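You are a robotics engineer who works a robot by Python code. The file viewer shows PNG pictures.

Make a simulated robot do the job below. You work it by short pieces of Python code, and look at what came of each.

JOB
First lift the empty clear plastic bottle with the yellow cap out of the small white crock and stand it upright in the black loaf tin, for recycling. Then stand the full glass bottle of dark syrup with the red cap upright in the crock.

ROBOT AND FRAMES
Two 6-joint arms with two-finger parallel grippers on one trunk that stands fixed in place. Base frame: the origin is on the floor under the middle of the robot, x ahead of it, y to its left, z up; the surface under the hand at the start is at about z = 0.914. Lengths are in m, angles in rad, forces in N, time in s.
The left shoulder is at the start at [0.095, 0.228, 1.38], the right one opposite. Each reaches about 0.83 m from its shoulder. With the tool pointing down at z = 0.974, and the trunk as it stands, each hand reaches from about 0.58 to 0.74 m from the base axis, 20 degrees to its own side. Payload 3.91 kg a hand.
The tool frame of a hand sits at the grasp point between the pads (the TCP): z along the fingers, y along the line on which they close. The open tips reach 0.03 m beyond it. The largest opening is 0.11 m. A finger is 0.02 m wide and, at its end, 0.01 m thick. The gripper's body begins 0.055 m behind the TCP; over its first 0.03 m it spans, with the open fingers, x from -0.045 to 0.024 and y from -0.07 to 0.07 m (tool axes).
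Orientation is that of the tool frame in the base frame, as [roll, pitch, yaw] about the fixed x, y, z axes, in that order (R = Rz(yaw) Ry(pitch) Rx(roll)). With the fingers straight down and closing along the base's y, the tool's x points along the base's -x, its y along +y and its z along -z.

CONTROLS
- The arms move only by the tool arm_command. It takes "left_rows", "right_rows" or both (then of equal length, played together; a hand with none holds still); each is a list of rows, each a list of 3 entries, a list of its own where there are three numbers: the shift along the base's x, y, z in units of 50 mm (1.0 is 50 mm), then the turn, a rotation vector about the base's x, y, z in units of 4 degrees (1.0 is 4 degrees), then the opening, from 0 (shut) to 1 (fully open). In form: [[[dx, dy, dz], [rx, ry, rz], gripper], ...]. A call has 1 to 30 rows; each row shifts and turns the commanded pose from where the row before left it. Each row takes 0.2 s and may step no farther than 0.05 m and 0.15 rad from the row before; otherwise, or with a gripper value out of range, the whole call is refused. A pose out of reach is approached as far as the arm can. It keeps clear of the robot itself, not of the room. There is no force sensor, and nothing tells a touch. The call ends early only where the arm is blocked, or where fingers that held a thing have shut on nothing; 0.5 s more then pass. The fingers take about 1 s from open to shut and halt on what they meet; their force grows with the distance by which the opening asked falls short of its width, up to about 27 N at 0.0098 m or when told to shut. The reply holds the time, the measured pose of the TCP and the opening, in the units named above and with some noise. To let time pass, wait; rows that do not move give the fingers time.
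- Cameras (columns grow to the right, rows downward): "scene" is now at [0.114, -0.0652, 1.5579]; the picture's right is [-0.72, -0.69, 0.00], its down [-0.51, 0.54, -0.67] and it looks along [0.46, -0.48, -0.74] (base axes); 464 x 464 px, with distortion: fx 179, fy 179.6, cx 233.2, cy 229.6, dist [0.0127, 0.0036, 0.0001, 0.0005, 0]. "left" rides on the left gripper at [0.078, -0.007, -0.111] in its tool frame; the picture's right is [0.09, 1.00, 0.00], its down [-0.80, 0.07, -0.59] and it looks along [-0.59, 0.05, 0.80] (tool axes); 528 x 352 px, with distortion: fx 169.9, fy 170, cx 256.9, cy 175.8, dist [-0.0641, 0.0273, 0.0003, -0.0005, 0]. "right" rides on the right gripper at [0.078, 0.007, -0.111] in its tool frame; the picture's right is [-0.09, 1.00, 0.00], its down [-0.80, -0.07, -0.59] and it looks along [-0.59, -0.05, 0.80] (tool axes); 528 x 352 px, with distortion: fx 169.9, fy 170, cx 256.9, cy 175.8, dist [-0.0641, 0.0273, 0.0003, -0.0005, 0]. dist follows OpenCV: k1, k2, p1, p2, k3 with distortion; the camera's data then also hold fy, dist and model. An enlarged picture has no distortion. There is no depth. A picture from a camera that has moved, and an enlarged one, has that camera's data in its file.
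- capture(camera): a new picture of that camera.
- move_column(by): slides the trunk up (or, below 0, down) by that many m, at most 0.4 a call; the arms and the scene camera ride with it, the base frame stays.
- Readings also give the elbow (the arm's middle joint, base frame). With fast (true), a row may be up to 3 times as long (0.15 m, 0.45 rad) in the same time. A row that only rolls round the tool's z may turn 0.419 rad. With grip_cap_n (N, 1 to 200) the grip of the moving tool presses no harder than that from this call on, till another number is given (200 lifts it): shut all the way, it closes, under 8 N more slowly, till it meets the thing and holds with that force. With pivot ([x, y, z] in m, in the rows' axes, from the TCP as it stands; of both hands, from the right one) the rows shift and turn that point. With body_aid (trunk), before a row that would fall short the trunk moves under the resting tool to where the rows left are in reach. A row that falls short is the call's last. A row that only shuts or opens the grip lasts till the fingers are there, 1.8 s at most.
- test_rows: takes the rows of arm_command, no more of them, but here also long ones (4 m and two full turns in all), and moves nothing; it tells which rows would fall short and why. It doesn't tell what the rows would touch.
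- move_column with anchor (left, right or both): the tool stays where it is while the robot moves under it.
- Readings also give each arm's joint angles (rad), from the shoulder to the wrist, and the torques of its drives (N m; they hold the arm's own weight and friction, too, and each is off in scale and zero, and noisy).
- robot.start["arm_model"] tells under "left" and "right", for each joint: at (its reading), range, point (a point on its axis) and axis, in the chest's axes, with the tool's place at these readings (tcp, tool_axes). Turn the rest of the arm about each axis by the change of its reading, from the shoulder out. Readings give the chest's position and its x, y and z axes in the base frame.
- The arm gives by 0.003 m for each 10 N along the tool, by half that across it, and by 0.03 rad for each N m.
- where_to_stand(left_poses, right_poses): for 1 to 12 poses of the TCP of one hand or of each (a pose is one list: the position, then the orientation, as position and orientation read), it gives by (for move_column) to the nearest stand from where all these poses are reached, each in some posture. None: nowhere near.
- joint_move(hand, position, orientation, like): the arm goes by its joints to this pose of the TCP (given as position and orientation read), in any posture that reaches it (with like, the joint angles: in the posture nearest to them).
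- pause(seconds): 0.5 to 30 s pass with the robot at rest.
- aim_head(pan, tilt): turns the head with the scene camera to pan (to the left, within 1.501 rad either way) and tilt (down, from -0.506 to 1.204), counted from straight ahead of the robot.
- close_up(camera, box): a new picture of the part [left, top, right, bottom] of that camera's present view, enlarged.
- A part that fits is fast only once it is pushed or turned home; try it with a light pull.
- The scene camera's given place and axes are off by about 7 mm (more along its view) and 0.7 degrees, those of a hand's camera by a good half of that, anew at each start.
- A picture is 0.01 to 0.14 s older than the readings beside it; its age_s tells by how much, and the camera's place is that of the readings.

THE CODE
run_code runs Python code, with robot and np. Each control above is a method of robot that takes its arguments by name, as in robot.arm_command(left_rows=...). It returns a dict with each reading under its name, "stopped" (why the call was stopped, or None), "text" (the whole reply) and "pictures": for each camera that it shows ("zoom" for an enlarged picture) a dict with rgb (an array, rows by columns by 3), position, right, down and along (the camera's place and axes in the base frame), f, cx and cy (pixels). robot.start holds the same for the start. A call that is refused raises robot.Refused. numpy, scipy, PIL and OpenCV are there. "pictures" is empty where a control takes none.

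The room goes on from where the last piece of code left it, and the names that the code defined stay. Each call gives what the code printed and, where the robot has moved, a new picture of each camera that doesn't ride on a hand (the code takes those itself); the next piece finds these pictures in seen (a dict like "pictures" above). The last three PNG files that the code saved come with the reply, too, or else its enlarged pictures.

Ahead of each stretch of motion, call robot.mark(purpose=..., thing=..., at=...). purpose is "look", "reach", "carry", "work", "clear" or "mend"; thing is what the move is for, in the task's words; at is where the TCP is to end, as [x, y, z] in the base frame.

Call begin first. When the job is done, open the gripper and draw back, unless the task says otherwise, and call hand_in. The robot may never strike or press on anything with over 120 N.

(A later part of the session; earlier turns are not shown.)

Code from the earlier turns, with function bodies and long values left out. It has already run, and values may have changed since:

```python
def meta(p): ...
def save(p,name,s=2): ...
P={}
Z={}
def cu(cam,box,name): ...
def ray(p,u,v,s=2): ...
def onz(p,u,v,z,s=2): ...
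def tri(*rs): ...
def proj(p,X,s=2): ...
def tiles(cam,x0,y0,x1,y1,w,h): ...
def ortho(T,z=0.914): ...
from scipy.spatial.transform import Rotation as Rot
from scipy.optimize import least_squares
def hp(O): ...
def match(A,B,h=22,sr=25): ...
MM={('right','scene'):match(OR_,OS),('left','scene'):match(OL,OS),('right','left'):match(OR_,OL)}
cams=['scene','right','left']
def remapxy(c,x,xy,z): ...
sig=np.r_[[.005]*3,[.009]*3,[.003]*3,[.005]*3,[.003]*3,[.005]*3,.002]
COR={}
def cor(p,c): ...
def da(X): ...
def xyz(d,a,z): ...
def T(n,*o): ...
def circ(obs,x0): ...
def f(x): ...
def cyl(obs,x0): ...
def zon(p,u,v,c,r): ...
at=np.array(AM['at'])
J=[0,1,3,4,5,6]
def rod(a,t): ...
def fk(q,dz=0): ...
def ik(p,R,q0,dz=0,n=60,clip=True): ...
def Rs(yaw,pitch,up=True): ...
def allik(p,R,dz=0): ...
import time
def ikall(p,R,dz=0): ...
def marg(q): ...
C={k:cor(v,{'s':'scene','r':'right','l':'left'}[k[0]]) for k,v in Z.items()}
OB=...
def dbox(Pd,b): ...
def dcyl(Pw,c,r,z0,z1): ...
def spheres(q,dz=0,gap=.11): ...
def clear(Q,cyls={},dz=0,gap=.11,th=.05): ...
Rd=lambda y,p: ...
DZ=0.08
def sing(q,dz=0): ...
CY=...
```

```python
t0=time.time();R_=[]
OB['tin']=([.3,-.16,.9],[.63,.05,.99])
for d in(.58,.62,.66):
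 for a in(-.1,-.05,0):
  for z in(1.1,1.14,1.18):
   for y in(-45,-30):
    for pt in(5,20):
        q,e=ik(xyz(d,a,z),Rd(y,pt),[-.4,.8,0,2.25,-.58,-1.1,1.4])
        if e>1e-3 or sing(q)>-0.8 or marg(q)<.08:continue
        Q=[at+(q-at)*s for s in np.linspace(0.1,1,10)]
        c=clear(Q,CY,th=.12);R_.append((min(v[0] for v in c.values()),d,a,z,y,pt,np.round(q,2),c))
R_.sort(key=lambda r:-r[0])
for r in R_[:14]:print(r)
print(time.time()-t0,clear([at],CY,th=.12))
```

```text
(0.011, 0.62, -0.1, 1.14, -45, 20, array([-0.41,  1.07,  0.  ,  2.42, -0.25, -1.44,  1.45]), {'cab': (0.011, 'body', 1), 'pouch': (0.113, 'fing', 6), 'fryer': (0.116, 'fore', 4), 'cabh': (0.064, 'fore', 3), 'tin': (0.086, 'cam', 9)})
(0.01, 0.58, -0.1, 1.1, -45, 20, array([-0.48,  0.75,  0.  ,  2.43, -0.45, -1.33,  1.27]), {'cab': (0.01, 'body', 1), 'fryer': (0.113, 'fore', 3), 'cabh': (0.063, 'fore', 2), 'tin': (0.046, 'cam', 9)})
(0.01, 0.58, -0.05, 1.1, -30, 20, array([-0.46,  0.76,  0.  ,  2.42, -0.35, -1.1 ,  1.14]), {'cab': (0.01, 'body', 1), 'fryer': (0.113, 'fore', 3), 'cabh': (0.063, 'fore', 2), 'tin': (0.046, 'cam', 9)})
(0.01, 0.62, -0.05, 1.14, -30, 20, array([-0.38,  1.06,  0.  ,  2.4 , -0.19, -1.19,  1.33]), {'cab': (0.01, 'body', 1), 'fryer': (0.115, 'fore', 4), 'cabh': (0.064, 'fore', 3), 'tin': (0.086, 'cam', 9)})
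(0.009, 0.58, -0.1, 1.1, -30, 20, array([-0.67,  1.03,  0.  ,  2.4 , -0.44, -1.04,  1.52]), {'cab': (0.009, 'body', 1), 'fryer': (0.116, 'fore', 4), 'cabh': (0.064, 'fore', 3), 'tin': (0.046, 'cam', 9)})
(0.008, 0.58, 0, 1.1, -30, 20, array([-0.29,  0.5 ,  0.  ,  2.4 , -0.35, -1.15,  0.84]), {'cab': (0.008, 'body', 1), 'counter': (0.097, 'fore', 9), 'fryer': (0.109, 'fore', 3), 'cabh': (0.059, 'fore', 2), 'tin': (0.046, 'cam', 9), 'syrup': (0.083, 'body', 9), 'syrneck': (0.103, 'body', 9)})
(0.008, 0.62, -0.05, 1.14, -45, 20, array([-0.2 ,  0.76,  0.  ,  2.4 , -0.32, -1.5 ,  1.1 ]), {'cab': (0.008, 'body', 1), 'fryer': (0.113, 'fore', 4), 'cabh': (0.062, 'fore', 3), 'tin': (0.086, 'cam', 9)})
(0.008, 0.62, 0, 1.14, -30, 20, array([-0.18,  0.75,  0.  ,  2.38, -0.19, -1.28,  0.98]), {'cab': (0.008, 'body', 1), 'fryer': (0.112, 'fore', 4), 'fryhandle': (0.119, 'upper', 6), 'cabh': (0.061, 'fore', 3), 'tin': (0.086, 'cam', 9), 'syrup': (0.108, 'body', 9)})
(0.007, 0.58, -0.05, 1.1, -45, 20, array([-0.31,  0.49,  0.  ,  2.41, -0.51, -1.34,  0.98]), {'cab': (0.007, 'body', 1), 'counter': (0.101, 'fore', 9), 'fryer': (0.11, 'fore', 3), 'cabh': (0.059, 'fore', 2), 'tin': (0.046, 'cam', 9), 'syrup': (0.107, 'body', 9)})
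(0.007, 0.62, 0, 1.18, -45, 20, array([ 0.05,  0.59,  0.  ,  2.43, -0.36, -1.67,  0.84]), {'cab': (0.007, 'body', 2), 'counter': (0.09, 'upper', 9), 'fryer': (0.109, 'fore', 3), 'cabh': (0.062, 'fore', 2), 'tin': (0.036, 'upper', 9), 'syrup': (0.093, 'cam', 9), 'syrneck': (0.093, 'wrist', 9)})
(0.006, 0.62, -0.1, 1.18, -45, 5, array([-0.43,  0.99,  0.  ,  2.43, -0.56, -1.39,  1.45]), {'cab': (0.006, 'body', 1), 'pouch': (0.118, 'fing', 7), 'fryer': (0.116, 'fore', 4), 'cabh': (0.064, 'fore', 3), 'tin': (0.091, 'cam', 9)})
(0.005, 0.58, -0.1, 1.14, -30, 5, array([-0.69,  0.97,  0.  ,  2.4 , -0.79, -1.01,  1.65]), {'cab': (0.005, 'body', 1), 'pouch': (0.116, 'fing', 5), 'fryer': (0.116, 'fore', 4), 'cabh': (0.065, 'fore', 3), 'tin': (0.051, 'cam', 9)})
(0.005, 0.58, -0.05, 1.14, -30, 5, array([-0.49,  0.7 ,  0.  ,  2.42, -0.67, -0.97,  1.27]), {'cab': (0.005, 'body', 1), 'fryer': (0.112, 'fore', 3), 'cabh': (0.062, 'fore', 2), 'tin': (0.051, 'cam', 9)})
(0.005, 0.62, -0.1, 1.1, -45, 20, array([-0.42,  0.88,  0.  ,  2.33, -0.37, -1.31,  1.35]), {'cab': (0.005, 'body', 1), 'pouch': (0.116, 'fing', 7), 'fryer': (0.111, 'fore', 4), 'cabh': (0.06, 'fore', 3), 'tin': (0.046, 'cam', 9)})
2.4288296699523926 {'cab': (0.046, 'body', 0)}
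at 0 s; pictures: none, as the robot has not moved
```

```python
from scipy.optimize import minimize
OB['tin']=([.36,-.17,.9],[.63,.05,.99])
qpre,e=ik(xyz(.80,-.15,1.168),Rd(-43,5),[-.3,1.28,0,1.81,-.4,-.91,1.78])
def cmin(q,dz=0,cyls=CY,gap=.11,skip=()):
    S=np.vstack(list(spheres(q,dz,gap).values()));Pd=da(S[:,:3].T).T
    return min([(dbox(Pd,b)-S[:,3]).min() for n,b in OB.items() if n not in skip]+[(dcyl(S[:,:3],*b)-S[:,3]).min() for b in cyls.values()])
def mk(x): q=np.zeros(7);q[J]=x;return q
def cost(x):
    q=mk(x);Q1=[at+(q-at)*s for s in np.linspace(.15,1,6)];Q2=[q+(qpre-q)*s for s in np.linspace(.2,.8,4)]
    c=sum(max(0,.045-cmin(k))**2 for k in Q1+Q2)*4000
    c+=sum(max(0,sing(k)+.75)**2 for k in [q]+Q2)*5+max(0,.12-marg(q))**2*200
    Tp=np.array([fk(k)[0] for k in [at]+Q1+Q2+[qpre]])
    return c+np.linalg.norm(q-at)*.3+np.linalg.norm(q-qpre)*.3+np.linalg.norm(np.diff(Tp,axis=0),axis=1).sum()*5
s=minimize(cost,np.array([-.2,1.4,2.35,.4,-1.5,1.2]),method='Nelder-Mead',options=dict(maxfev=900))
qv=mk(s.x);print(s.fun,qv,sing(qv))
Q=[at+(qv-at)*s for s in np.linspace(0,1,11)]+[qv+(qpre-qv)*s for s in np.linspace(.1,1,10)]
print(clear(Q,CY,th=.1))
for k in Q:
    t,R,Ps,_=fk(k);print(np.round(da(t),3),np.round(da(R[:,2]),2),np.round(da(R[:,0]),2),round(sing(k),2),round(cmin(k),3))
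```

```text
3.7012464792289697 [ 0.1259  1.3215  0.      2.3721  0.7453 -1.8883  2.7412] -0.6512114595362207
{'cab': (0.04, 'body', 2), 'knife': (0.058, 'fing', 20), 'pouch': (0.037, 'body', 20), 'fryer': (0.099, 'fore', 20), 'cabh': (0.066, 'fore', 6), 'tin': (0.087, 'cam', 20), 'plastic': (0.083, 'fing', 20)}
[ 0.543 -0.031  1.356] [ 0.  0. -1.] [-0.71 -0.71 -0.  ] 1.04 0.046
[ 0.554 -0.049  1.333] [ 0.04 -0.05 -1.  ] [-0.82 -0.58 -0.  ] 0.79 0.042
[ 0.565 -0.063  1.31 ] [ 0.09 -0.1  -0.99] [-0.9  -0.43 -0.04] 0.54 0.04
[ 0.576 -0.073  1.289] [ 0.15 -0.13 -0.98] [-0.96 -0.26 -0.11] 0.32 0.042
[ 0.587 -0.078  1.27 ] [ 0.21 -0.15 -0.97] [-0.98 -0.09 -0.2 ] 0.11 0.052
[ 0.596 -0.08   1.252] [ 0.29 -0.16 -0.95] [-0.95  0.1  -0.3 ] -0.07 0.052
[ 0.605 -0.078  1.236] [ 0.36 -0.15 -0.92] [-0.87  0.3  -0.39] -0.24 0.046
[ 0.612 -0.074  1.224] [ 0.44 -0.14 -0.89] [-0.74  0.5  -0.45] -0.38 0.045
[ 0.617 -0.068  1.213] [ 0.51 -0.12 -0.85] [-0.57  0.69 -0.44] -0.49 0.047
[ 0.62  -0.061  1.206] [ 0.58 -0.1  -0.81] [-0.37  0.85 -0.37] -0.58 0.054
[ 0.621 -0.053  1.201] [ 0.65 -0.09 -0.76] [-0.14  0.96 -0.23] -0.65 0.068
[ 0.647 -0.055  1.198] [ 0.7  -0.07 -0.71] [-0.17  0.95 -0.27] -0.74 0.057
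[ 0.674 -0.06   1.195] [ 0.76 -0.07 -0.64] [-0.19  0.93 -0.33] -0.84 0.052
[ 0.698 -0.068  1.193] [ 0.82 -0.07 -0.57] [-0.21  0.89 -0.41] -0.94 0.051
[ 0.721 -0.079  1.192] [ 0.86 -0.08 -0.5 ] [-0.21  0.84 -0.5 ] -1.04 0.056
[ 0.741 -0.09   1.191] [ 0.91 -0.08 -0.42] [-0.21  0.76 -0.61] -1.15 0.064
[ 0.759 -0.102  1.189] [ 0.94 -0.08 -0.34] [-0.2   0.66 -0.72] -1.27 0.074
[ 0.773 -0.115  1.187] [ 0.96 -0.06 -0.26] [-0.18  0.54 -0.82] -1.39 0.078
[ 0.785 -0.127  1.183] [ 0.98 -0.04 -0.19] [-0.16  0.38 -0.91] -1.51 0.063
[ 0.794 -0.139  1.177] [ 0.99 -0.01 -0.13] [-0.12  0.2  -0.97] -1.63 0.052
[ 0.8   -0.15   1.168] [ 1.    0.03 -0.09] [-0.09 -0.   -1.  ] -1.75 0.037
at 0 s; pictures: none, as the robot has not moved
```

```python
t00,R00,_,_=fk(at)
for dd,dzz in[(0,-.12),(0,-.16),(-.02,-.12),(-.03,-.16),(-.04,-.19)]:
    q=at.copy();Q0=[]
    for s in np.linspace(0,1,8):
        q,e=ik(t00+xyz(dd,-.03,dzz)*s,R00,q);Q0.append(q)
    print(dd,dzz,np.round(q,2),e,round(sing(q),2),clear(Q0,CY,th=.06))
    for d in(.72,.76,.8):
        qp,e=ik(xyz(d,-.15,1.168),Rd(-44,5),qpre)
        Q=[q+(qp-q)*s for s in np.linspace(0,1,16)]
        print('   ',d,round(sing(qp),2),clear(Q,CY,th=.06),min(fk(k)[0][2] for k in Q))
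```

```text
0 -0.12 [ 0.27  1.56  0.    2.21  1.69 -1.79  0.69] 0.013260232126061996 -0.53 {'cab': (0.045, 'body', 5)}
    0.72 -1.07 {'cab': (0.052, 'body', 1), 'pouch': (0.043, 'fing', 15)} 1.1625780861968127
    0.76 -1.38 {'cab': (0.049, 'body', 2), 'pouch': (0.043, 'fing', 15)} 1.1679999992619994
    0.8 -1.77 {'cab': (0.041, 'wrist', 6), 'knife': (0.051, 'fing', 12), 'pouch': (0.038, 'body', 15)} 1.1680000119753964
0 -0.16 [-0.07  1.84  0.    2.22  1.74 -1.35  0.62] 0.007631650041547145 -0.05 {'cab': (0.046, 'body', 0)}
    0.72 -1.07 {'pouch': (0.043, 'fing', 15)} 1.1480411885408581
    0.76 -1.38 {'pouch': (0.043, 'fing', 15)} 1.158141216206675
    0.8 -1.77 {'cab': (0.051, 'wrist', 5), 'knife': (0.052, 'fing', 13), 'pouch': (0.038, 'body', 15)} 1.1680000119753964
-0.02 -0.12 [ 0.07  1.9   0.    2.27  1.84 -1.42  0.67] 0.028254572890484084 0.05 {'cab': (0.046, 'body', 0)}
    0.72 -1.07 {'cab': (0.055, 'body', 3), 'pouch': (0.043, 'fing', 15)} 1.1671039819341014
    0.76 -1.38 {'cab': (0.047, 'body', 3), 'pouch': (0.043, 'fing', 15)} 1.1679999992619992
    0.8 -1.77 {'cab': (0.037, 'body', 4), 'knife': (0.054, 'fing', 13), 'pouch': (0.038, 'body', 15)} 1.1680000119753964
-0.03 -0.16 [-0.08  1.85  0.    2.33  1.72 -1.32  0.71] 0.018605329782424126 -0.02 {'cab': (0.046, 'body', 0)}
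    0.72 -1.07 {'pouch': (0.043, 'fing', 15)} 1.1507856276056703
    0.76 -1.38 {'pouch': (0.043, 'fing', 15)} 1.1611021584068677
    0.8 -1.77 {'knife': (0.053, 'fing', 13), 'pouch': (0.038, 'body', 15)} 1.1680000119753964
-0.04 -0.19 [-0.22  1.9   0.    2.36  1.65 -1.18  0.75] 0.001559592069069104 0.04 {'cab': (0.046, 'body', 0)}
    0.72 -1.07 {'pouch': (0.043, 'fing', 15)} 1.1379311606208395
    0.76 -1.38 {'pouch': (0.043, 'fing', 15)} 1.1468561853543457
    0.8 -1.77 {'knife': (0.054, 'fing', 14), 'pouch': (0.038, 'body', 15)} 1.1554640748863492
at 0 s; pictures: none, as the robot has not moved
```

```python
OB['cab']=([.669,-1,1.376],[1,1,2.2])
def cost(x):
    q=mk(x);Q1=[at+(q-at)*s for s in np.linspace(.15,1,6)];Q2=[q+(qpre-q)*s for s in np.linspace(.2,.8,4)]
    c=sum(max(0,.04-cmin(k))**2 for k in Q1+Q2)*4000
    c+=sum(max(0,sing(k)+.75)**2 for k in [q]+Q2)*5+max(0,.12-marg(q))**2*200
    F=[fk(k) for k in [at]+Q1+Q2+[qpre]];Tp=np.array([k[0] for k in F])
    ang=sum(Rot.from_matrix(F[i+1][1]@F[i][1].T).magnitude() for i in range(len(F)-1))
    return c+ang*1.5+np.linalg.norm(q-at)*.2+np.linalg.norm(q-qpre)*.2+np.linalg.norm(np.diff(Tp,axis=0),axis=1).sum()*5
for x0 in([-.2,1.4,2.35,.4,-1.5,1.2],[.12,1.32,2.37,.9,-1.88,1.3]):
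    s=minimize(cost,np.array(x0),method='Nelder-Mead',options=dict(maxfev=900))
    qv=mk(s.x);print(s.fun,qv,sing(qv))
Q=[at+(qv-at)*s for s in np.linspace(0,1,11)]+[qv+(qpre-qv)*s for s in np.linspace(.1,1,10)]
print(clear(Q,CY,th=.1))
for k in Q[::2]:
    t,R,Ps,_=fk(k);print(np.round(da(t),3),np.round(da(R[:,2]),2),np.round(da(R[:,0]),2),round(sing(k),2),round(cmin(k),3))
```

```text
5.828559289088865 [ 0.3605  1.4835  0.      2.2171  1.5845 -1.8058  0.8273] -0.6410900868374636
5.826525317302119 [ 0.36    1.4901  0.      2.212   1.6    -1.8094  0.8146] -0.6365932503079877
{'cab': (0.037, 'body', 11), 'knife': (0.053, 'fing', 18), 'pouch': (0.037, 'body', 20), 'fryer': (0.095, 'fore', 10), 'cabh': (0.059, 'fore', 8), 'tin': (0.087, 'cam', 20), 'plastic': (0.082, 'fing', 19)}
[ 0.543 -0.031  1.356] [ 0.  0. -1.] [-0.71 -0.71 -0.  ] 1.04 0.047
[ 0.547 -0.046  1.333] [-0.   -0.01 -1.  ] [-0.71 -0.7   0.01] 0.64 0.043
[ 0.551 -0.052  1.308] [ 0.01 -0.   -1.  ] [-0.72 -0.7  -0.  ] 0.26 0.04
[ 0.556 -0.049  1.285] [ 0.04  0.01 -1.  ] [-0.72 -0.69 -0.03] -0.08 0.038
[ 0.559 -0.038  1.263] [ 0.08  0.03 -1.  ] [-0.74 -0.67 -0.08] -0.38 0.04
[ 0.561 -0.02   1.246] [ 0.13  0.07 -0.99] [-0.75 -0.64 -0.15] -0.64 0.048
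[ 0.643 -0.021  1.218] [ 0.4   0.11 -0.91] [-0.85 -0.32 -0.42] -0.81 0.04
[ 0.715 -0.046  1.199] [ 0.66  0.06 -0.75] [-0.75 -0.05 -0.66] -1.02 0.04
[ 0.768 -0.084  1.19 ] [ 0.85 -0.01 -0.53] [-0.53  0.08 -0.85] -1.24 0.062
[ 0.796 -0.122  1.183] [ 0.96 -0.03 -0.28] [-0.28  0.09 -0.96] -1.49 0.053
[ 0.8   -0.15   1.168] [ 1.    0.03 -0.09] [-0.09 -0.   -1.  ] -1.75 0.037
at 0 s; pictures: none, as the robot has not moved
```

```python
def rpy(R): return Rot.from_matrix(R).as_euler('xyz')
tv,Rv,_,_=fk(qv)
robot.mark(purpose='reach',thing='empty clear plastic bottle with the yellow cap',at=[0.552,-0.762,1.167])
r=robot.joint_move(hand='right',position=tv.tolist(),orientation=rpy(Rv).tolist(),like=qv.tolist())
print(tv,rpy(Rv));print(r['text'])
```

```text
[ 0.3829 -0.4106  1.2459] [-3.1103  0.1475  3.0638]
t: 2.4
left_position: [0.596, -0.0964, 1.436]
left_orientation: [3.139, -0.003, 3.141]
left_finger_gap: 0.1098
left_joint angles: [2.128, -0.15, 0.0, 0.031, 0.485, -1.984, 0.583]
left_joint torques: [18.77, 7.75, 0.82, 6.37, -0.18, -0.22, 0.0]
left_elbow: [0.3568, 0.0512, 1.5288]
right_position: [0.3842, -0.4112, 1.2446]
right_orientation: [-3.105, 0.146, 3.065]
right_finger_gap: 0.11
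right_joint angles: [0.358, 1.499, 0.0, 2.229, 1.604, -1.803, 0.829]
right_joint torques: [7.18, 12.25, -0.19, -0.78, -0.08, -0.07, -0.19]
right_elbow: [0.1428, -0.5776, 1.3437]
trunk travel left (down, up): [-0.85, 0.09]
chest position: [0.0045, -0.0034, 1.3552]
chest axes: [[1.0, 0.0, -0.0037], [0.0, 1.0, 0.0028], [0.0037, -0.0028, 1.0]]
head pan, tilt: [-0.81, 0.834]
at 2 s; pictures: scene
```

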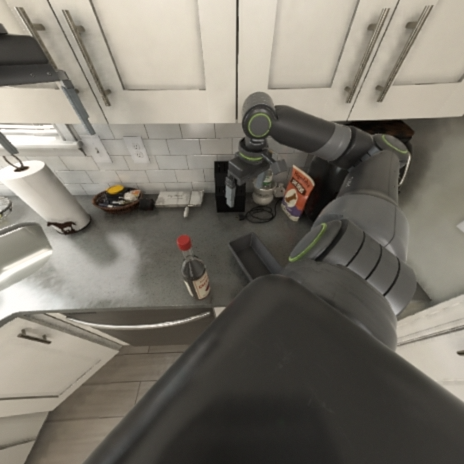

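```python
last=r
P1=robot.capture(camera='right')['pictures']['right'];save(P1,'r1.png')
print(proj(cor(P1,'right'),[[.552,-.7626,1.176],[.5436,-.7493,1.024]],1))
def pose(r): return np.array(r['right_position']),Rot.from_euler('xyz',r['right_orientation']).as_matrix()
from scipy.interpolate import CubicSpline,PchipInterpolator
def rows_from(poses,p0,R0,g):
    rows=[];g=np.broadcast_to(g,len(poses))
    for (p,R),k in zip(poses,g):
        rows.append([((p-p0)/.05).tolist(),(Rot.from_matrix(R@R0.T).as_rotvec()/np.radians(4)).tolist(),float(k)]);p0,R0=p,R
    print('rows',len(rows),'max step',max(np.linalg.norm(r[0]) for r in rows)*.05,max(np.linalg.norm(r[1]) for r in rows)*np.radians(4))
    return rows
def follow(poses,q,dz=0):
    Q=[]
    for p,R in poses:
        q,e=ik(p,R,q,dz);Q.append(q)
        if e>1e-3:print('IK miss',len(Q)-1,e)
    Q=np.array(Q);print('sing',round(max(sing(k) for k in Q),2),'marg',round(min(marg(k) for k in Q),2),'q6',round(Q[:,5].max(),2),'dq',np.round(np.abs(np.diff(Q,axis=0)).max(0),2))
    return Q
def ease(n,k=.25):
    t=(np.arange(n)+.5)/n;v=np.minimum(1,np.minimum(t,1-t)/k)*.85+.15;return np.cumsum(v)/v.sum()
q1=np.array(last['right_joint angles']);p1,R1=pose(last)
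ppre=xyz(.80,-.149,1.167);Rpre=Rd(-44,5)
poses=[]
for s in ease(15):
    t,R,_,_=fk(q1+(qpre-q1)*s)
    t=t+(1-s)*(p1-fk(q1)[0])+s*(ppre-fk(qpre)[0])+xyz(-.012,-.005,-.02)*np.sin(np.pi*s)
    R=Rot.from_rotvec(s*Rot.from_matrix(Rpre@R1.T).as_rotvec()).as_matrix()@R1
    poses.append((t,R))
Q=follow(poses,q1);print(clear(Q,CY,th=.08));rows=rows_from(poses,p1,R1,np.linspace(1,.62,15))
print(np.round([da(p) for p,_ in poses],3))
print(robot.test_rows(right_rows=rows)['text'])
```

```text
[[109.4815 221.8881]
 [146.0451 169.7074]]
sing -0.69 marg 0.2 q6 -0.88 dq [0.1  0.07 0.   0.04 0.19 0.16 0.14]
{'cab': (0.04, 'body', 2), 'knife': (0.052, 'fing', 11), 'pouch': (0.038, 'body', 14), 'cabh': (0.071, 'fore', 0), 'plastic': (0.078, 'fing', 10)}
rows 15 max step 0.03374966435842631 0.12411045072628606
[[ 0.571 -0.018  1.24 ]
 [ 0.586 -0.017  1.231]
 [ 0.608 -0.017  1.219]
 [ 0.638 -0.022  1.205]
 [ 0.668 -0.031  1.193]
 [ 0.696 -0.043  1.183]
 [ 0.721 -0.058  1.176]
 [ 0.744 -0.075  1.172]
 [ 0.762 -0.092  1.17 ]
 [ 0.777 -0.108  1.17 ]
 [ 0.789 -0.122  1.17 ]
 [ 0.796 -0.134  1.17 ]
 [ 0.799 -0.142  1.169]
 [ 0.8   -0.147  1.168]
 [ 0.8   -0.149  1.167]]
every row is in reach
at 2 s; pictures: scene, r1.png
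```

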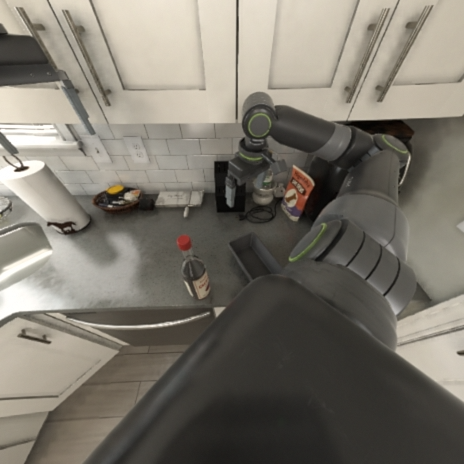

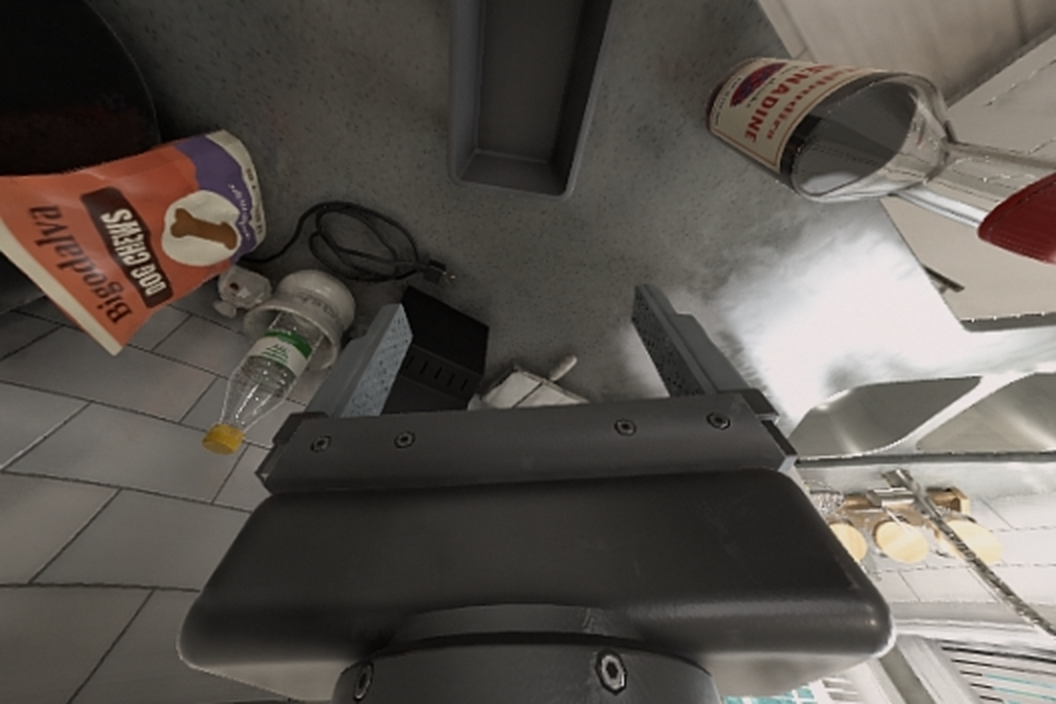

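```python
cu('right',[85,125,205,235],'r_crock1')
robot.mark(purpose='reach',thing='empty clear plastic bottle with the yellow cap',at=[0.552,-0.762,1.167])
last=robot.arm_command(right_rows=rows);print(last['text'])
pc,Rc=poses[-1];print(pc,rpy(Rc))
P2=robot.capture(camera='right')['pictures']['right'];save(P2,'r2.png')
print(proj(cor(P2,'right'),[[.552,-.7626,1.176],[.5436,-.7493,1.024]],1))
cu('right',[190,15,310,115],'r_cap2')
```

```text
r_crock1 (354, 528, 3) {'position': [0.2921, -0.3937, 1.3427], 'right': [0.1679, 0.9856, -0.0205], 'down': [0.6984, -0.1043, 0.708], 'along': [0.6956, -0.1332, -0.7059], 'f': 527.1, 'cx': 621.6, 'cy': 163.6, 'age_s': 0.035}
t: 6.7
left_position: [0.5963, -0.0964, 1.4357]
left_orientation: [3.139, -0.004, 3.141]
left_finger_gap: 0.1098
left_joint angles: [2.126, -0.148, 0.0, 0.031, 0.485, -1.984, 0.581]
left_joint torques: [19.06, 7.86, 0.89, 6.38, -0.09, -0.17, 0.04]
left_elbow: [0.3597, 0.051, 1.5315]
right_position: [0.4595, -0.6694, 1.169]
right_orientation: [-3.119, 1.485, 2.398]
right_finger_gap: 0.0681
right_joint angles: [-0.309, 1.271, 0.0, 1.84, -0.41, -0.948, 1.775]
right_joint torques: [3.71, 14.96, -0.17, 2.65, -0.75, -0.23, -0.09]
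right_elbow: [0.0379, -0.5689, 1.2553]
right joints allow a turn about the tool's z of: [1.222, -4.712]
trunk travel left (down, up): [-0.85, 0.09]
chest position: [0.0043, -0.0039, 1.3552]
chest axes: [[1.0, 0.0, -0.0035], [0.0, 1.0, 0.0032], [0.0035, -0.0032, 1.0]]
head pan, tilt: [-0.81, 0.834]
[ 0.4603 -0.671   1.167 ] [3.1416 1.4835 2.3736]
[[256.1824 132.5469]
 [246.8278 -11.4574]]
r_cap2 (354, 528, 3) {'position': [0.3795, -0.5834, 1.0988], 'right': [0.6957, 0.7135, 0.0837], 'down': [-0.4245, 0.3143, 0.8491], 'along': [0.5795, -0.6263, 0.5215], 'f': 568.4, 'cx': 287.6, 'cy': 559.1, 'age_s': 0.033}
at 7 s; pictures: scene, r_crock1.png, r2.png, r_cap2.png
```

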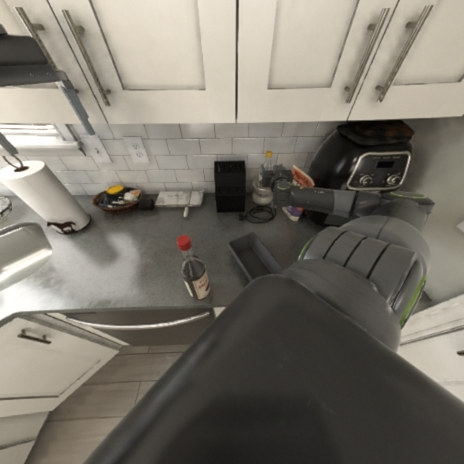

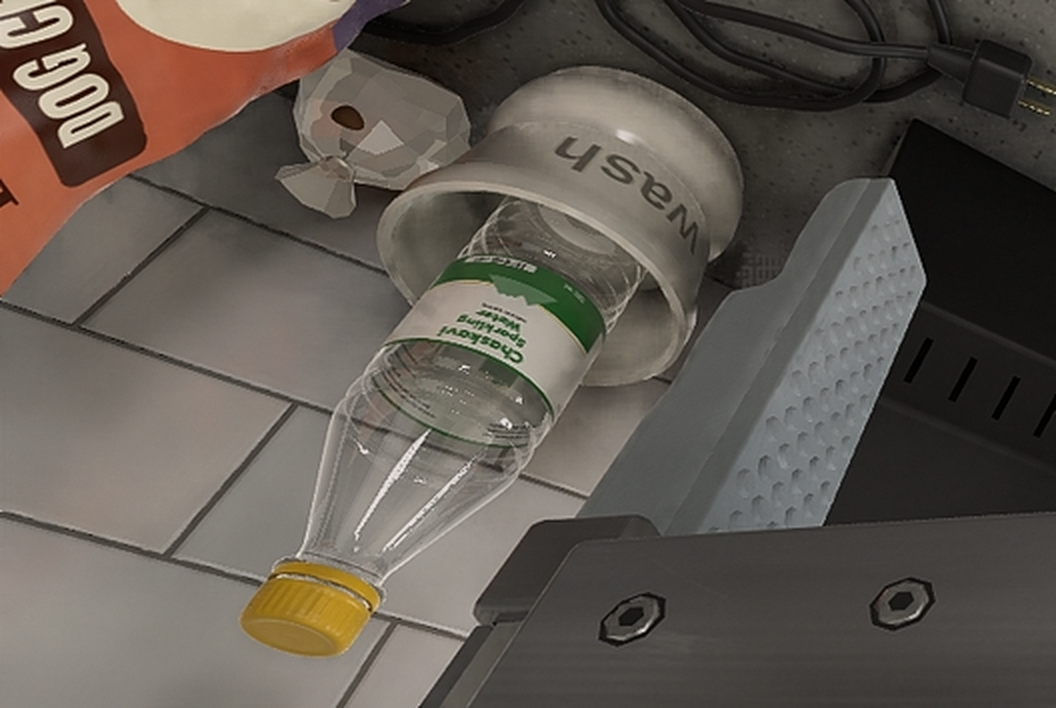

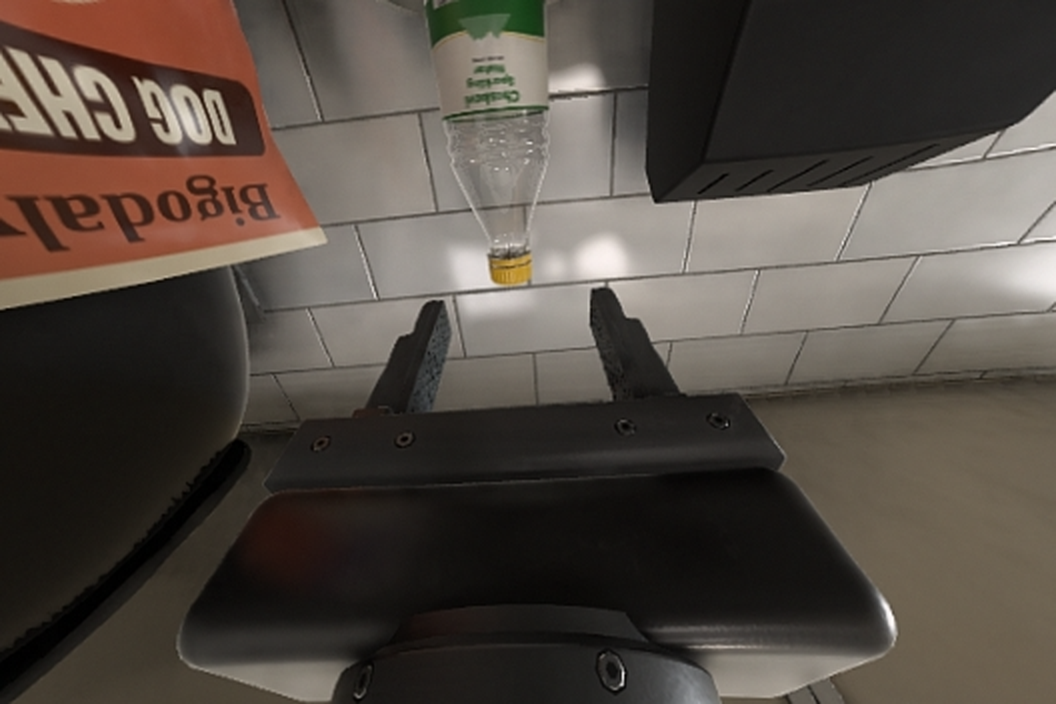

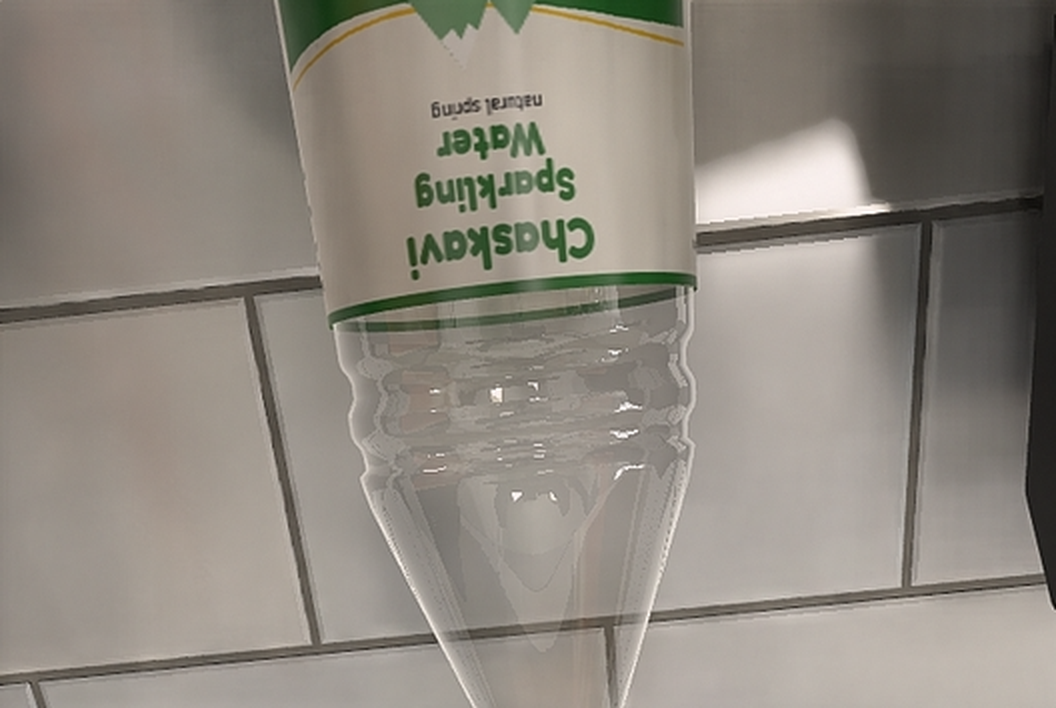

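```python
cu('right',[195,95,315,175],'r_cap3')
cu('scene',[232,140,310,218],'s_crock3')
cu('right',[140,0,380,160],'r_wall3')
```

```text
r_cap3 (354, 528, 3) {'position': [0.3795, -0.5834, 1.0988], 'right': [0.6957, 0.7135, 0.0837], 'down': [-0.4245, 0.3143, 0.8491], 'along': [0.5795, -0.6263, 0.5215], 'f': 733.1, 'cx': 272.1, 'cy': 356.5, 'age_s': 0.033}
s_crock3 (464, 464, 3) {'position': [0.1137, -0.0661, 1.5585], 'right': [-0.7242, -0.6896, 0.0004], 'down': [-0.5133, 0.5387, -0.6681], 'along': [0.4605, -0.4841, -0.7441], 'f': 1068.2, 'cx': 7.0, 'cy': 531.9, 'age_s': 0.043}
r_wall3 (354, 528, 3) {'position': [0.3795, -0.5834, 1.0988], 'right': [0.6957, 0.7135, 0.0837], 'down': [-0.4245, 0.3143, 0.8491], 'along': [0.5795, -0.6263, 0.5215], 'f': 360.3, 'cx': 256.6, 'cy': 387.6, 'age_s': 0.033}
at 7 s; pictures: r_cap3.png, s_crock3.png, r_wall3.png
```

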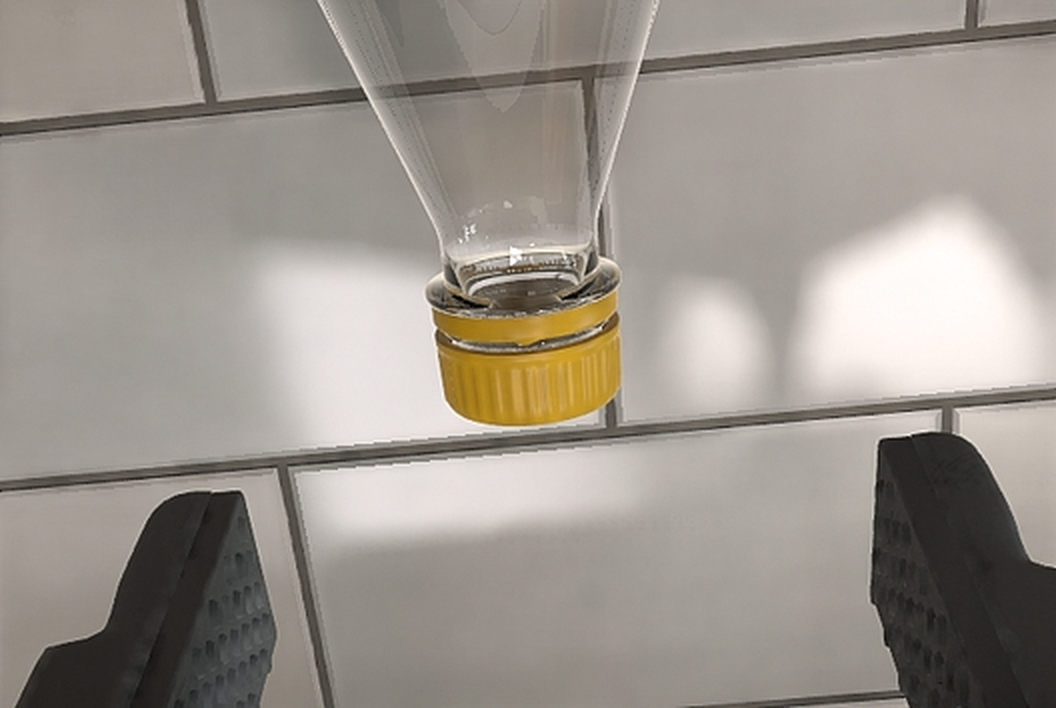

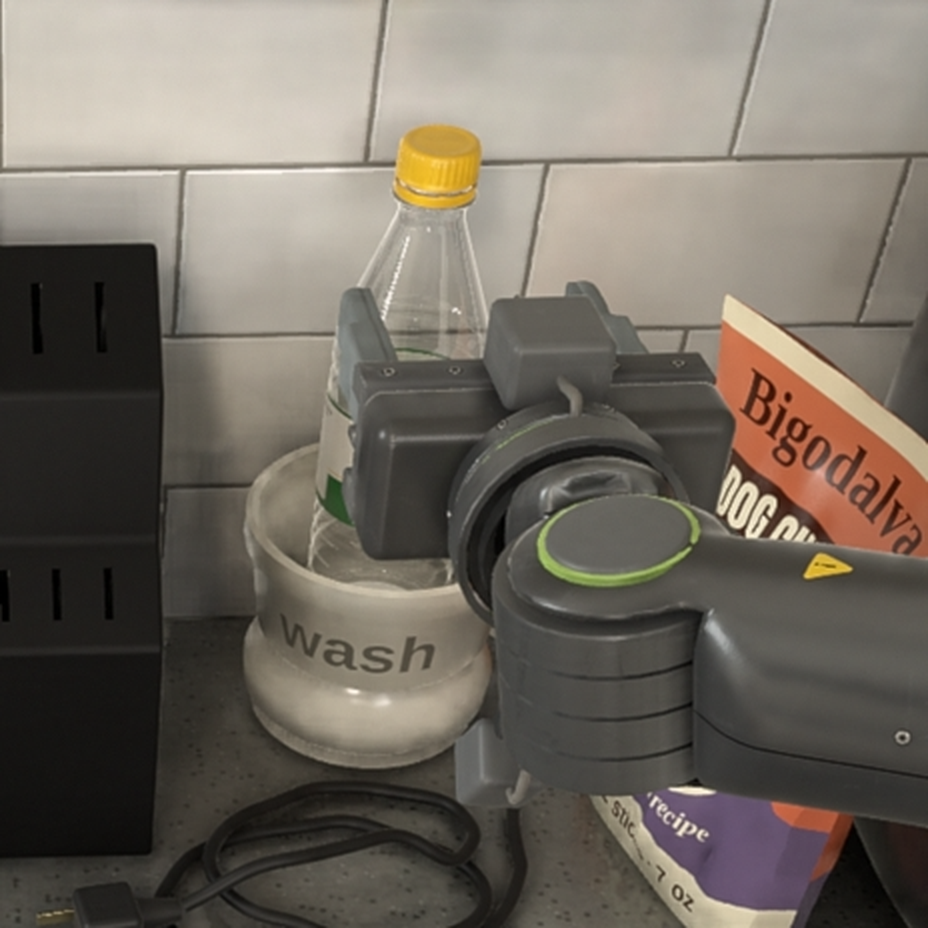

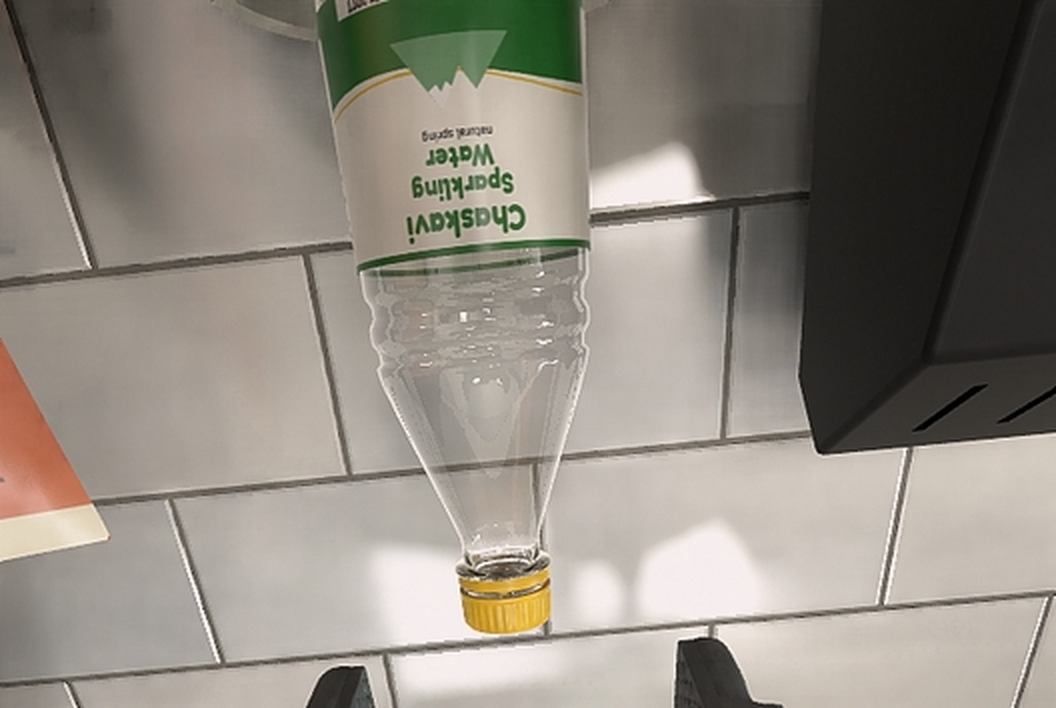

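```python
C={k:cor(v,{'s':'scene','r':'right','l':'left'}[k[0]]) for k,v in Z.items()}
F={'A':[('s_crock3',547,162),('r_wall3',349,478)],'B':[('s_crock3',523,328),('r_wall3',306,250)],'C':[('s_crock3',183,169),('r_wall3',724,441)],
'D':[('s_crock3',176,335),('r_wall3',737,203)],'E':[('s_crock3',370,165),('r_wall3',535,461)],'F':[('s_crock3',733,160),('r_wall3',168,497)],'G':[('s_crock3',685,327),('r_wall3',92,272)],
'pouch':[('s_crock3',726,296),('r_wall3',110,539),('r_crock',15,299),('s_crock',745,294)],
'flange':[('s_crock3',433,194),('r_cap3',523,285)]}
for k,L in F.items():
    X=T(k,*[(C[n],u,v) for n,u,v in L]);print('      ',[(n,np.round(proj(C[n],X)[0])) for n in('r_crock','r_crock1','l_cab')])
```

```text
A [ 0.5514 -0.8469  1.1425] daz [ 0.9887 -0.2089  1.1425] [0.0023 0.0023]
       [('r_crock', array([107., 552.])), ('r_crock1', array([157., 554.])), ('l_cab', array([-295.,  101.]))]
B [ 0.5511 -0.8488  1.0678] daz [ 0.9899 -0.2106  1.0678] [0.0008 0.0008]
       [('r_crock', array([234., 433.])), ('r_crock1', array([286., 399.])), ('l_cab', array([-97., 112.]))]
C [ 0.6604 -0.743   1.1412] daz [ 0.9924 -0.0584  1.1412] [0.002 0.002]
       [('r_crock', array([501., 719.])), ('r_crock1', array([592., 673.])), ('l_cab', array([ 59., 310.]))]
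D [ 0.6614 -0.7451  1.0656] daz [ 0.9945 -0.0591  1.0656] [0.0016 0.0016]
       [('r_crock', array([574., 597.])), ('r_crock1', array([662., 525.])), ('l_cab', array([179., 292.]))]
E [ 0.6044 -0.795   1.1424] daz [ 0.9895 -0.1348  1.1424] [0.0013 0.0013]
       [('r_crock', array([314., 639.])), ('r_crock1', array([387., 617.])), ('l_cab', array([-104.,  214.]))]
F [ 0.4964 -0.8974  1.1434] daz [ 0.9856 -0.2835  1.1434] [0.0011 0.0011]
       [('r_crock', array([-131.,  448.])), ('r_crock1', array([-117.,  478.])), ('l_cab', array([-541.,  -44.]))]
G [ 0.4962 -0.8952  1.0693] daz [ 0.9838 -0.2821  1.0693] [0.003 0.003]
       [('r_crock', array([ 43., 335.])), ('r_crock1', array([ 66., 321.])), ('l_cab', array([-271.,   -5.]))]
pouch [ 0.4448 -0.809   1.1378] daz [ 0.8866 -0.2575  1.1378] [0.0007 0.0016 0.0011 0.0004]
       [('r_crock', array([ 15., 296.])), ('r_crock1', array([-44., 334.])), ('l_cab', array([-480., -173.]))]
flange [ 0.5461 -0.7559  1.1634] daz [ 0.9206 -0.1484  1.1634] [0.0022 0.0022]
       [('r_crock', array([293., 565.])), ('r_crock1', array([325., 579.])), ('l_cab', array([-203.,  103.]))]
at 7 s; pictures: none, as the robot has not moved
```

```python
F['A']+=[('r_crock',115,555),('r_crock1',168,555)];F['B']+=[('r_crock',243,438),('r_crock1',296,402)]
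F['E']+=[('r_crock',321,644),('r_crock1',391,620)];F['G']+=[('r_crock',47,341),('r_crock1',76,323)];F['C']+=[('l_cab',66,311)]
F['flange']+=[('r_crock',295,572),('r_crock1',328,582)]
F['captop']=[('s_crock3',441,142),('r_crock',259,606),('r_crock1',291,634)]
F['dot']=[('s_crock',648,513),('r_crock',324,184),('r_crock1',348,118)]
F['knife']=[('s_crock',336,687),('r_crock',863,230),('r_crock1',917,119),('l_cab',418,155)]
F['knifetop']=[('s_crock3',157,245),('r_wall3',817,454),('l_cab',110,271)]
F['tinFRb']=[('s_syr',602,335),('r_tin',337,539)]
F['redcap']=[('s_syr',156,294),('r_syr',817,497)]
view={'s_crock':0,'s_crock2':0,'s_syr':0,'s_wide':0,'s_crock3':1,'r_crock':2,'r_tin':2,'r_syr':2,'r_crock1':3,'r_wall3':4,'r_cap3':4,'l_cab':5}
cn={'s':'scene','r':'right','l':'left'}
def adj(p,m,v):
    q=dict(p);R=np.array([p['right'],p['down'],p['along']])
    q['position']=np.array(p['position'])+R.T@m[:3]+v[:3];Q=Rot.from_rotvec(R.T@m[3:]+v[3:]).as_matrix()
    for k in['right','down','along']:q[k]=Q@np.array(p[k])
    return q
def camsof(x): return {n:adj(Z[n],x[cams.index(cn[n[0]])*6:][:6],x[19+6*v:][:6]) for n,v in view.items()}
sig2=np.r_[sig,np.tile([.0008]*3+[.002]*3,6)]
tips=[((241,492),(.008,-.034,.03)),((881,438),(.008,.034,.03))]
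def f(x):
    r=[x/sig2];K=camsof(x)
    xw=np.zeros(19)
    for i,(c,v) in enumerate(zip(cams,(0,2,5))):
        R=np.array([P[c]['right'],P[c]['down'],P[c]['along']]);xw[6*i:6*i+6]=np.r_[R.T@x[6*i:6*i+3],R.T@x[6*i+3:6*i+6]]+x[19+6*v:][:6]
    for (a,b),M in MM.items(): r.append(((remapxy(a,xw,M[::3,:2],.914+x[18])-remapxy(b,xw,M[::3,2:],.914+x[18]))/0.001).ravel())
    for k,L in F.items():
        rr=[ray(K[n],u,v) for n,u,v in L];X,_=tri(*rr)
        for o,d in rr:r.append(np.cross(X-o,d)/(.0006 if len(k)==1 else .0012))
    return np.concatenate(r)
s=least_squares(f,np.zeros(55),x_scale=sig2,loss='soft_l1');xb=s.x;print(xb[:18].reshape(3,6),xb[18],xb[19:].reshape(6,6),s.fun[55:].std())
K=camsof(xb)
for k,L in F.items(): T(k,*[(K[n],u,v) for n,u,v in L])
for i,c in enumerate(cams):COR[c]=(xb[6*i:6*i+3],xb[6*i+3:6*i+6])
rim=circ([(K['s_crock2'],[(246,515),(260,474),(300,447),(500,473),(533,527),(515,567),(460,595),(390,600),(320,586),(270,556)]),
 (K['r_crock'],[(348,300),(370,253),(440,222),(520,233),(590,283),(640,370),(615,432),(560,457),(358,350)]),
 (K['r_crock1'],[(377,235),(400,197),(470,180),(560,197),(640,245),(694,320),(670,370),(600,386),(400,293)])],[.55,-.76,1.02,.06])
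rimi=circ([(K['s_crock2'],[(257,515),(320,573),(390,588),(460,583),(522,530)]),(K['r_crock1'],[(390,237),(420,200),(480,192),(560,210),(640,262),(680,325)])],[.55,-.76,1.02,.06])
pb=cyl([(K['s_crock2'],[(326,410),(317,490),(484,420),(468,500)]),(K['r_crock'],[(368,365),(410,322),(512,455),(553,400)]),(K['l_cab'],[(30,66),(90,73),(90,178),(145,178)]),(K['r_wall3'],[(325,80),(355,250),(587,70),(590,230)])],[.552,-.763,.033])
sb=cyl([(K['s_syr'],[(157,562),(200,657),(304,492),(330,610)]),(K['r_syr'],[(190,342),(330,438),(340,148),(490,186)])],[.386,-.181,.04])
print('tin bottom',[onz(K['r_tin'],*k,.917) for k in[(337,539),(484,572),(610,66),(418,14)]])
p2,R2=pose(last)
print('tips',proj(K['r_cap3'],[p2+R2@np.array(t) for _,t in tips]),[t for t,_ in tips])
```

```text
[[ 0.0046  0.005   0.0045 -0.0008 -0.0046  0.0034]
 [ 0.0005 -0.002  -0.0058 -0.0062 -0.0028 -0.0008]
 [ 0.0004  0.0026  0.002   0.004  -0.006   0.0007]] 0.0003097194046853334 [[-0.0001 -0.0001 -0.0002 -0.0004  0.0001 -0.0001]
 [-0.      0.      0.      0.0007 -0.0003  0.0001]
 [-0.0002 -0.0001  0.     -0.     -0.0009 -0.0003]
 [-0.      0.      0.     -0.0011  0.0007 -0.    ]
 [ 0.0001  0.0002  0.     -0.0002 -0.0003  0.0006]
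 [ 0.0002  0.     -0.     -0.0005  0.0005 -0.0005]] 0.32598944052018897
A [ 0.5515 -0.849   1.1404] daz [ 0.9903 -0.2103  1.1404] [0.0005 0.0007 0.0001 0.0004]
B [ 0.5516 -0.8507  1.0652] daz [ 0.9916 -0.2115  1.0652] [0.0015 0.0006 0.0006 0.0003]
C [ 0.6587 -0.7424  1.1398] daz [ 0.9908 -0.0592  1.1398] [0.0004 0.0003 0.0003]
D [ 0.6593 -0.744   1.0645] daz [ 0.9923 -0.0599  1.0645] [0. 0.]
E [ 0.6046 -0.7966  1.1409] daz [ 0.9908 -0.1358  1.1409] [0.0008 0.0006 0.0007 0.0009]
F [ 0.4967 -0.9015  1.141 ] daz [ 0.9886 -0.2862  1.141 ] [0.0005 0.0005]
G [ 0.497  -0.9004  1.0655] daz [ 0.9881 -0.2852  1.0655] [0.0015 0.0014 0.0003 0.0005]
pouch [ 0.4437 -0.8127  1.1355] daz [ 0.8885 -0.2609  1.1355] [0.0006 0.0008 0.0004 0.0008]
flange [ 0.5465 -0.7584  1.1621] daz [ 0.9227 -0.1499  1.1621] [0.0013 0.0003 0.0009 0.0007]
captop [ 0.5466 -0.7593  1.1809] daz [ 0.9235 -0.1504  1.1809] [0.0009 0.0007 0.0003]
dot [ 0.484  -0.8445  0.9552] daz [ 0.9394 -0.2549  0.9552] [0.0002 0.0004 0.0005]
knife [ 0.5481 -0.6094  0.9172] daz [ 0.8185 -0.0434  0.9172] [0.0009 0.0005 0.0005 0.0004]
knifetop [ 0.6275 -0.69    1.1374] daz [ 0.9316 -0.0442  1.1374] [0.0001 0.0005 0.0006]
tinFRb [ 0.3841 -0.4608  0.9206] daz [ 0.5975 -0.0542  0.9206] [0.0012 0.0012]
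redcap [ 0.3843 -0.1803  1.2157] daz [0.3993 0.1442 1.2157] [0. 0.]
circle [ 0.5408 -0.7499  1.0242  0.062 ] daz [ 0.9126 -0.1478  1.0242] rms 0.0012927147516464657
circle [ 0.546  -0.7567  1.0201  0.0573] daz [ 0.9212 -0.149   1.0201] rms 0.0006470076035042529
cyl [ 0.5457 -0.758   0.0325] [ 0.9219 -0.1501  0.    ] [-0.0002 -0.0003  0.0007  0.     -0.0013 -0.0005  0.0005 -0.0002  0.0006
  0.0007  0.0005  0.0006  0.0002 -0.0004 -0.0004 -0.0006]
cyl [ 0.3852 -0.1792  0.0365] [0.3991 0.1457 0.    ] [-0.0003 -0.0001  0.0001 -0.0007 -0.0001  0.0005  0.0005  0.    ]
tin bottom [array([ 0.3859, -0.4607,  0.917 ]), array([ 0.4102, -0.3806,  0.917 ]), array([ 0.2115, -0.3161,  0.917 ]), array([ 0.1887, -0.3969,  0.917 ])]
tips [[233.5379 512.8823]
 [847.1464 465.5378]] [(241, 492), (881, 438)]
at 7 s; pictures: none, as the robot has not moved
```

```python
def now(n=8):
    L=[robot.capture(camera='right') for i in range(n)]
    if 'right_position' not in L[0]: return pose(last)
    return np.mean([pose(r)[0] for r in L],0),Rot.from_matrix([pose(r)[1] for r in L]).mean().as_matrix()
p0,R0=now();print(p0,da(p0),rpy(R0))
pg=xyz(.923,-.1508,1.173);Rg=Rd(-44,5)
def line(p0,R0,p1,R1,n,k=.3):
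    w=Rot.from_matrix(R1@R0.T).as_rotvec();return [(p0+(p1-p0)*s,Rot.from_rotvec(w*s).as_matrix()@R0) for s in ease(n,k)]
poses=line(p0,R0,pg,Rg,7);Q=follow(poses,np.array(last['right_joint angles']));print(clear(Q,{'crock':CY['crock']},gap=.068))
rows=rows_from(poses,p0,R0,np.linspace(.62,.52,7))+[[[0,0,0],[0,0,0],0.0]]
robot.mark(purpose='reach',thing='empty clear plastic bottle with the yellow cap',at=pg.tolist())
last=robot.arm_command(right_rows=rows,grip_cap_n=14)
def show(r):
    p,R=pose(r);print('stopped',r['stopped'],'p',p,'daz',da(p),'yaw/pitch/roll',np.round(np.degrees([np.arctan2(R[1,2],R[0,2]),-np.arcsin(R[2,2]),np.arcsin(R[2,1])]),2),'gap',r['right_finger_gap'],'\nq',r['right_joint angles'],'tq',r['right_joint torques'],'chest',r['chest position'])
show(last)
P3=robot.capture(camera='right')['pictures']['right'];save(P3,'r3.png')
cu('scene',[232,135,310,213],'s_crock4');
```

```text
[ 0.4595 -0.6694  1.169 ] [ 0.7983 -0.1484  1.169 ] [-3.119  1.485  2.398]
sing -1.83 marg 0.72 q6 -0.55 dq [0.08 0.03 0.   0.11 0.02 0.07 0.06]
{'wall': (0.037, 'fing', 6), 'knife': (0.044, 'body', 6), 'pouch': (0.04, 'body', 6)}
rows 7 max step 0.02391890900775293 0.0005866359427187886
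stopped None p [ 0.546  -0.761   1.1719] daz [ 0.9242 -0.152   1.1719] yaw/pitch/roll [-43.71   5.2    0.15] gap 0.0311 
q [0.101, 1.121, 0.0, 1.311, -0.321, -0.557, 1.466] tq [6.88, 16.63, 0.09, 2.93, -0.33, 0.08, -0.14] chest [0.0048, -0.0038, 1.3552]
s_crock4 (464, 464, 3) {'position': [0.1143, -0.066, 1.5585], 'right': [-0.7242, -0.6896, 0.0007], 'down': [-0.5135, 0.5386, -0.668], 'along': [0.4603, -0.4841, -0.7442], 'f': 1068.2, 'cx': 7.0, 'cy': 561.6, 'age_s': 0.04}
at 10 s; pictures: scene, r3.png, s_crock4.png
```

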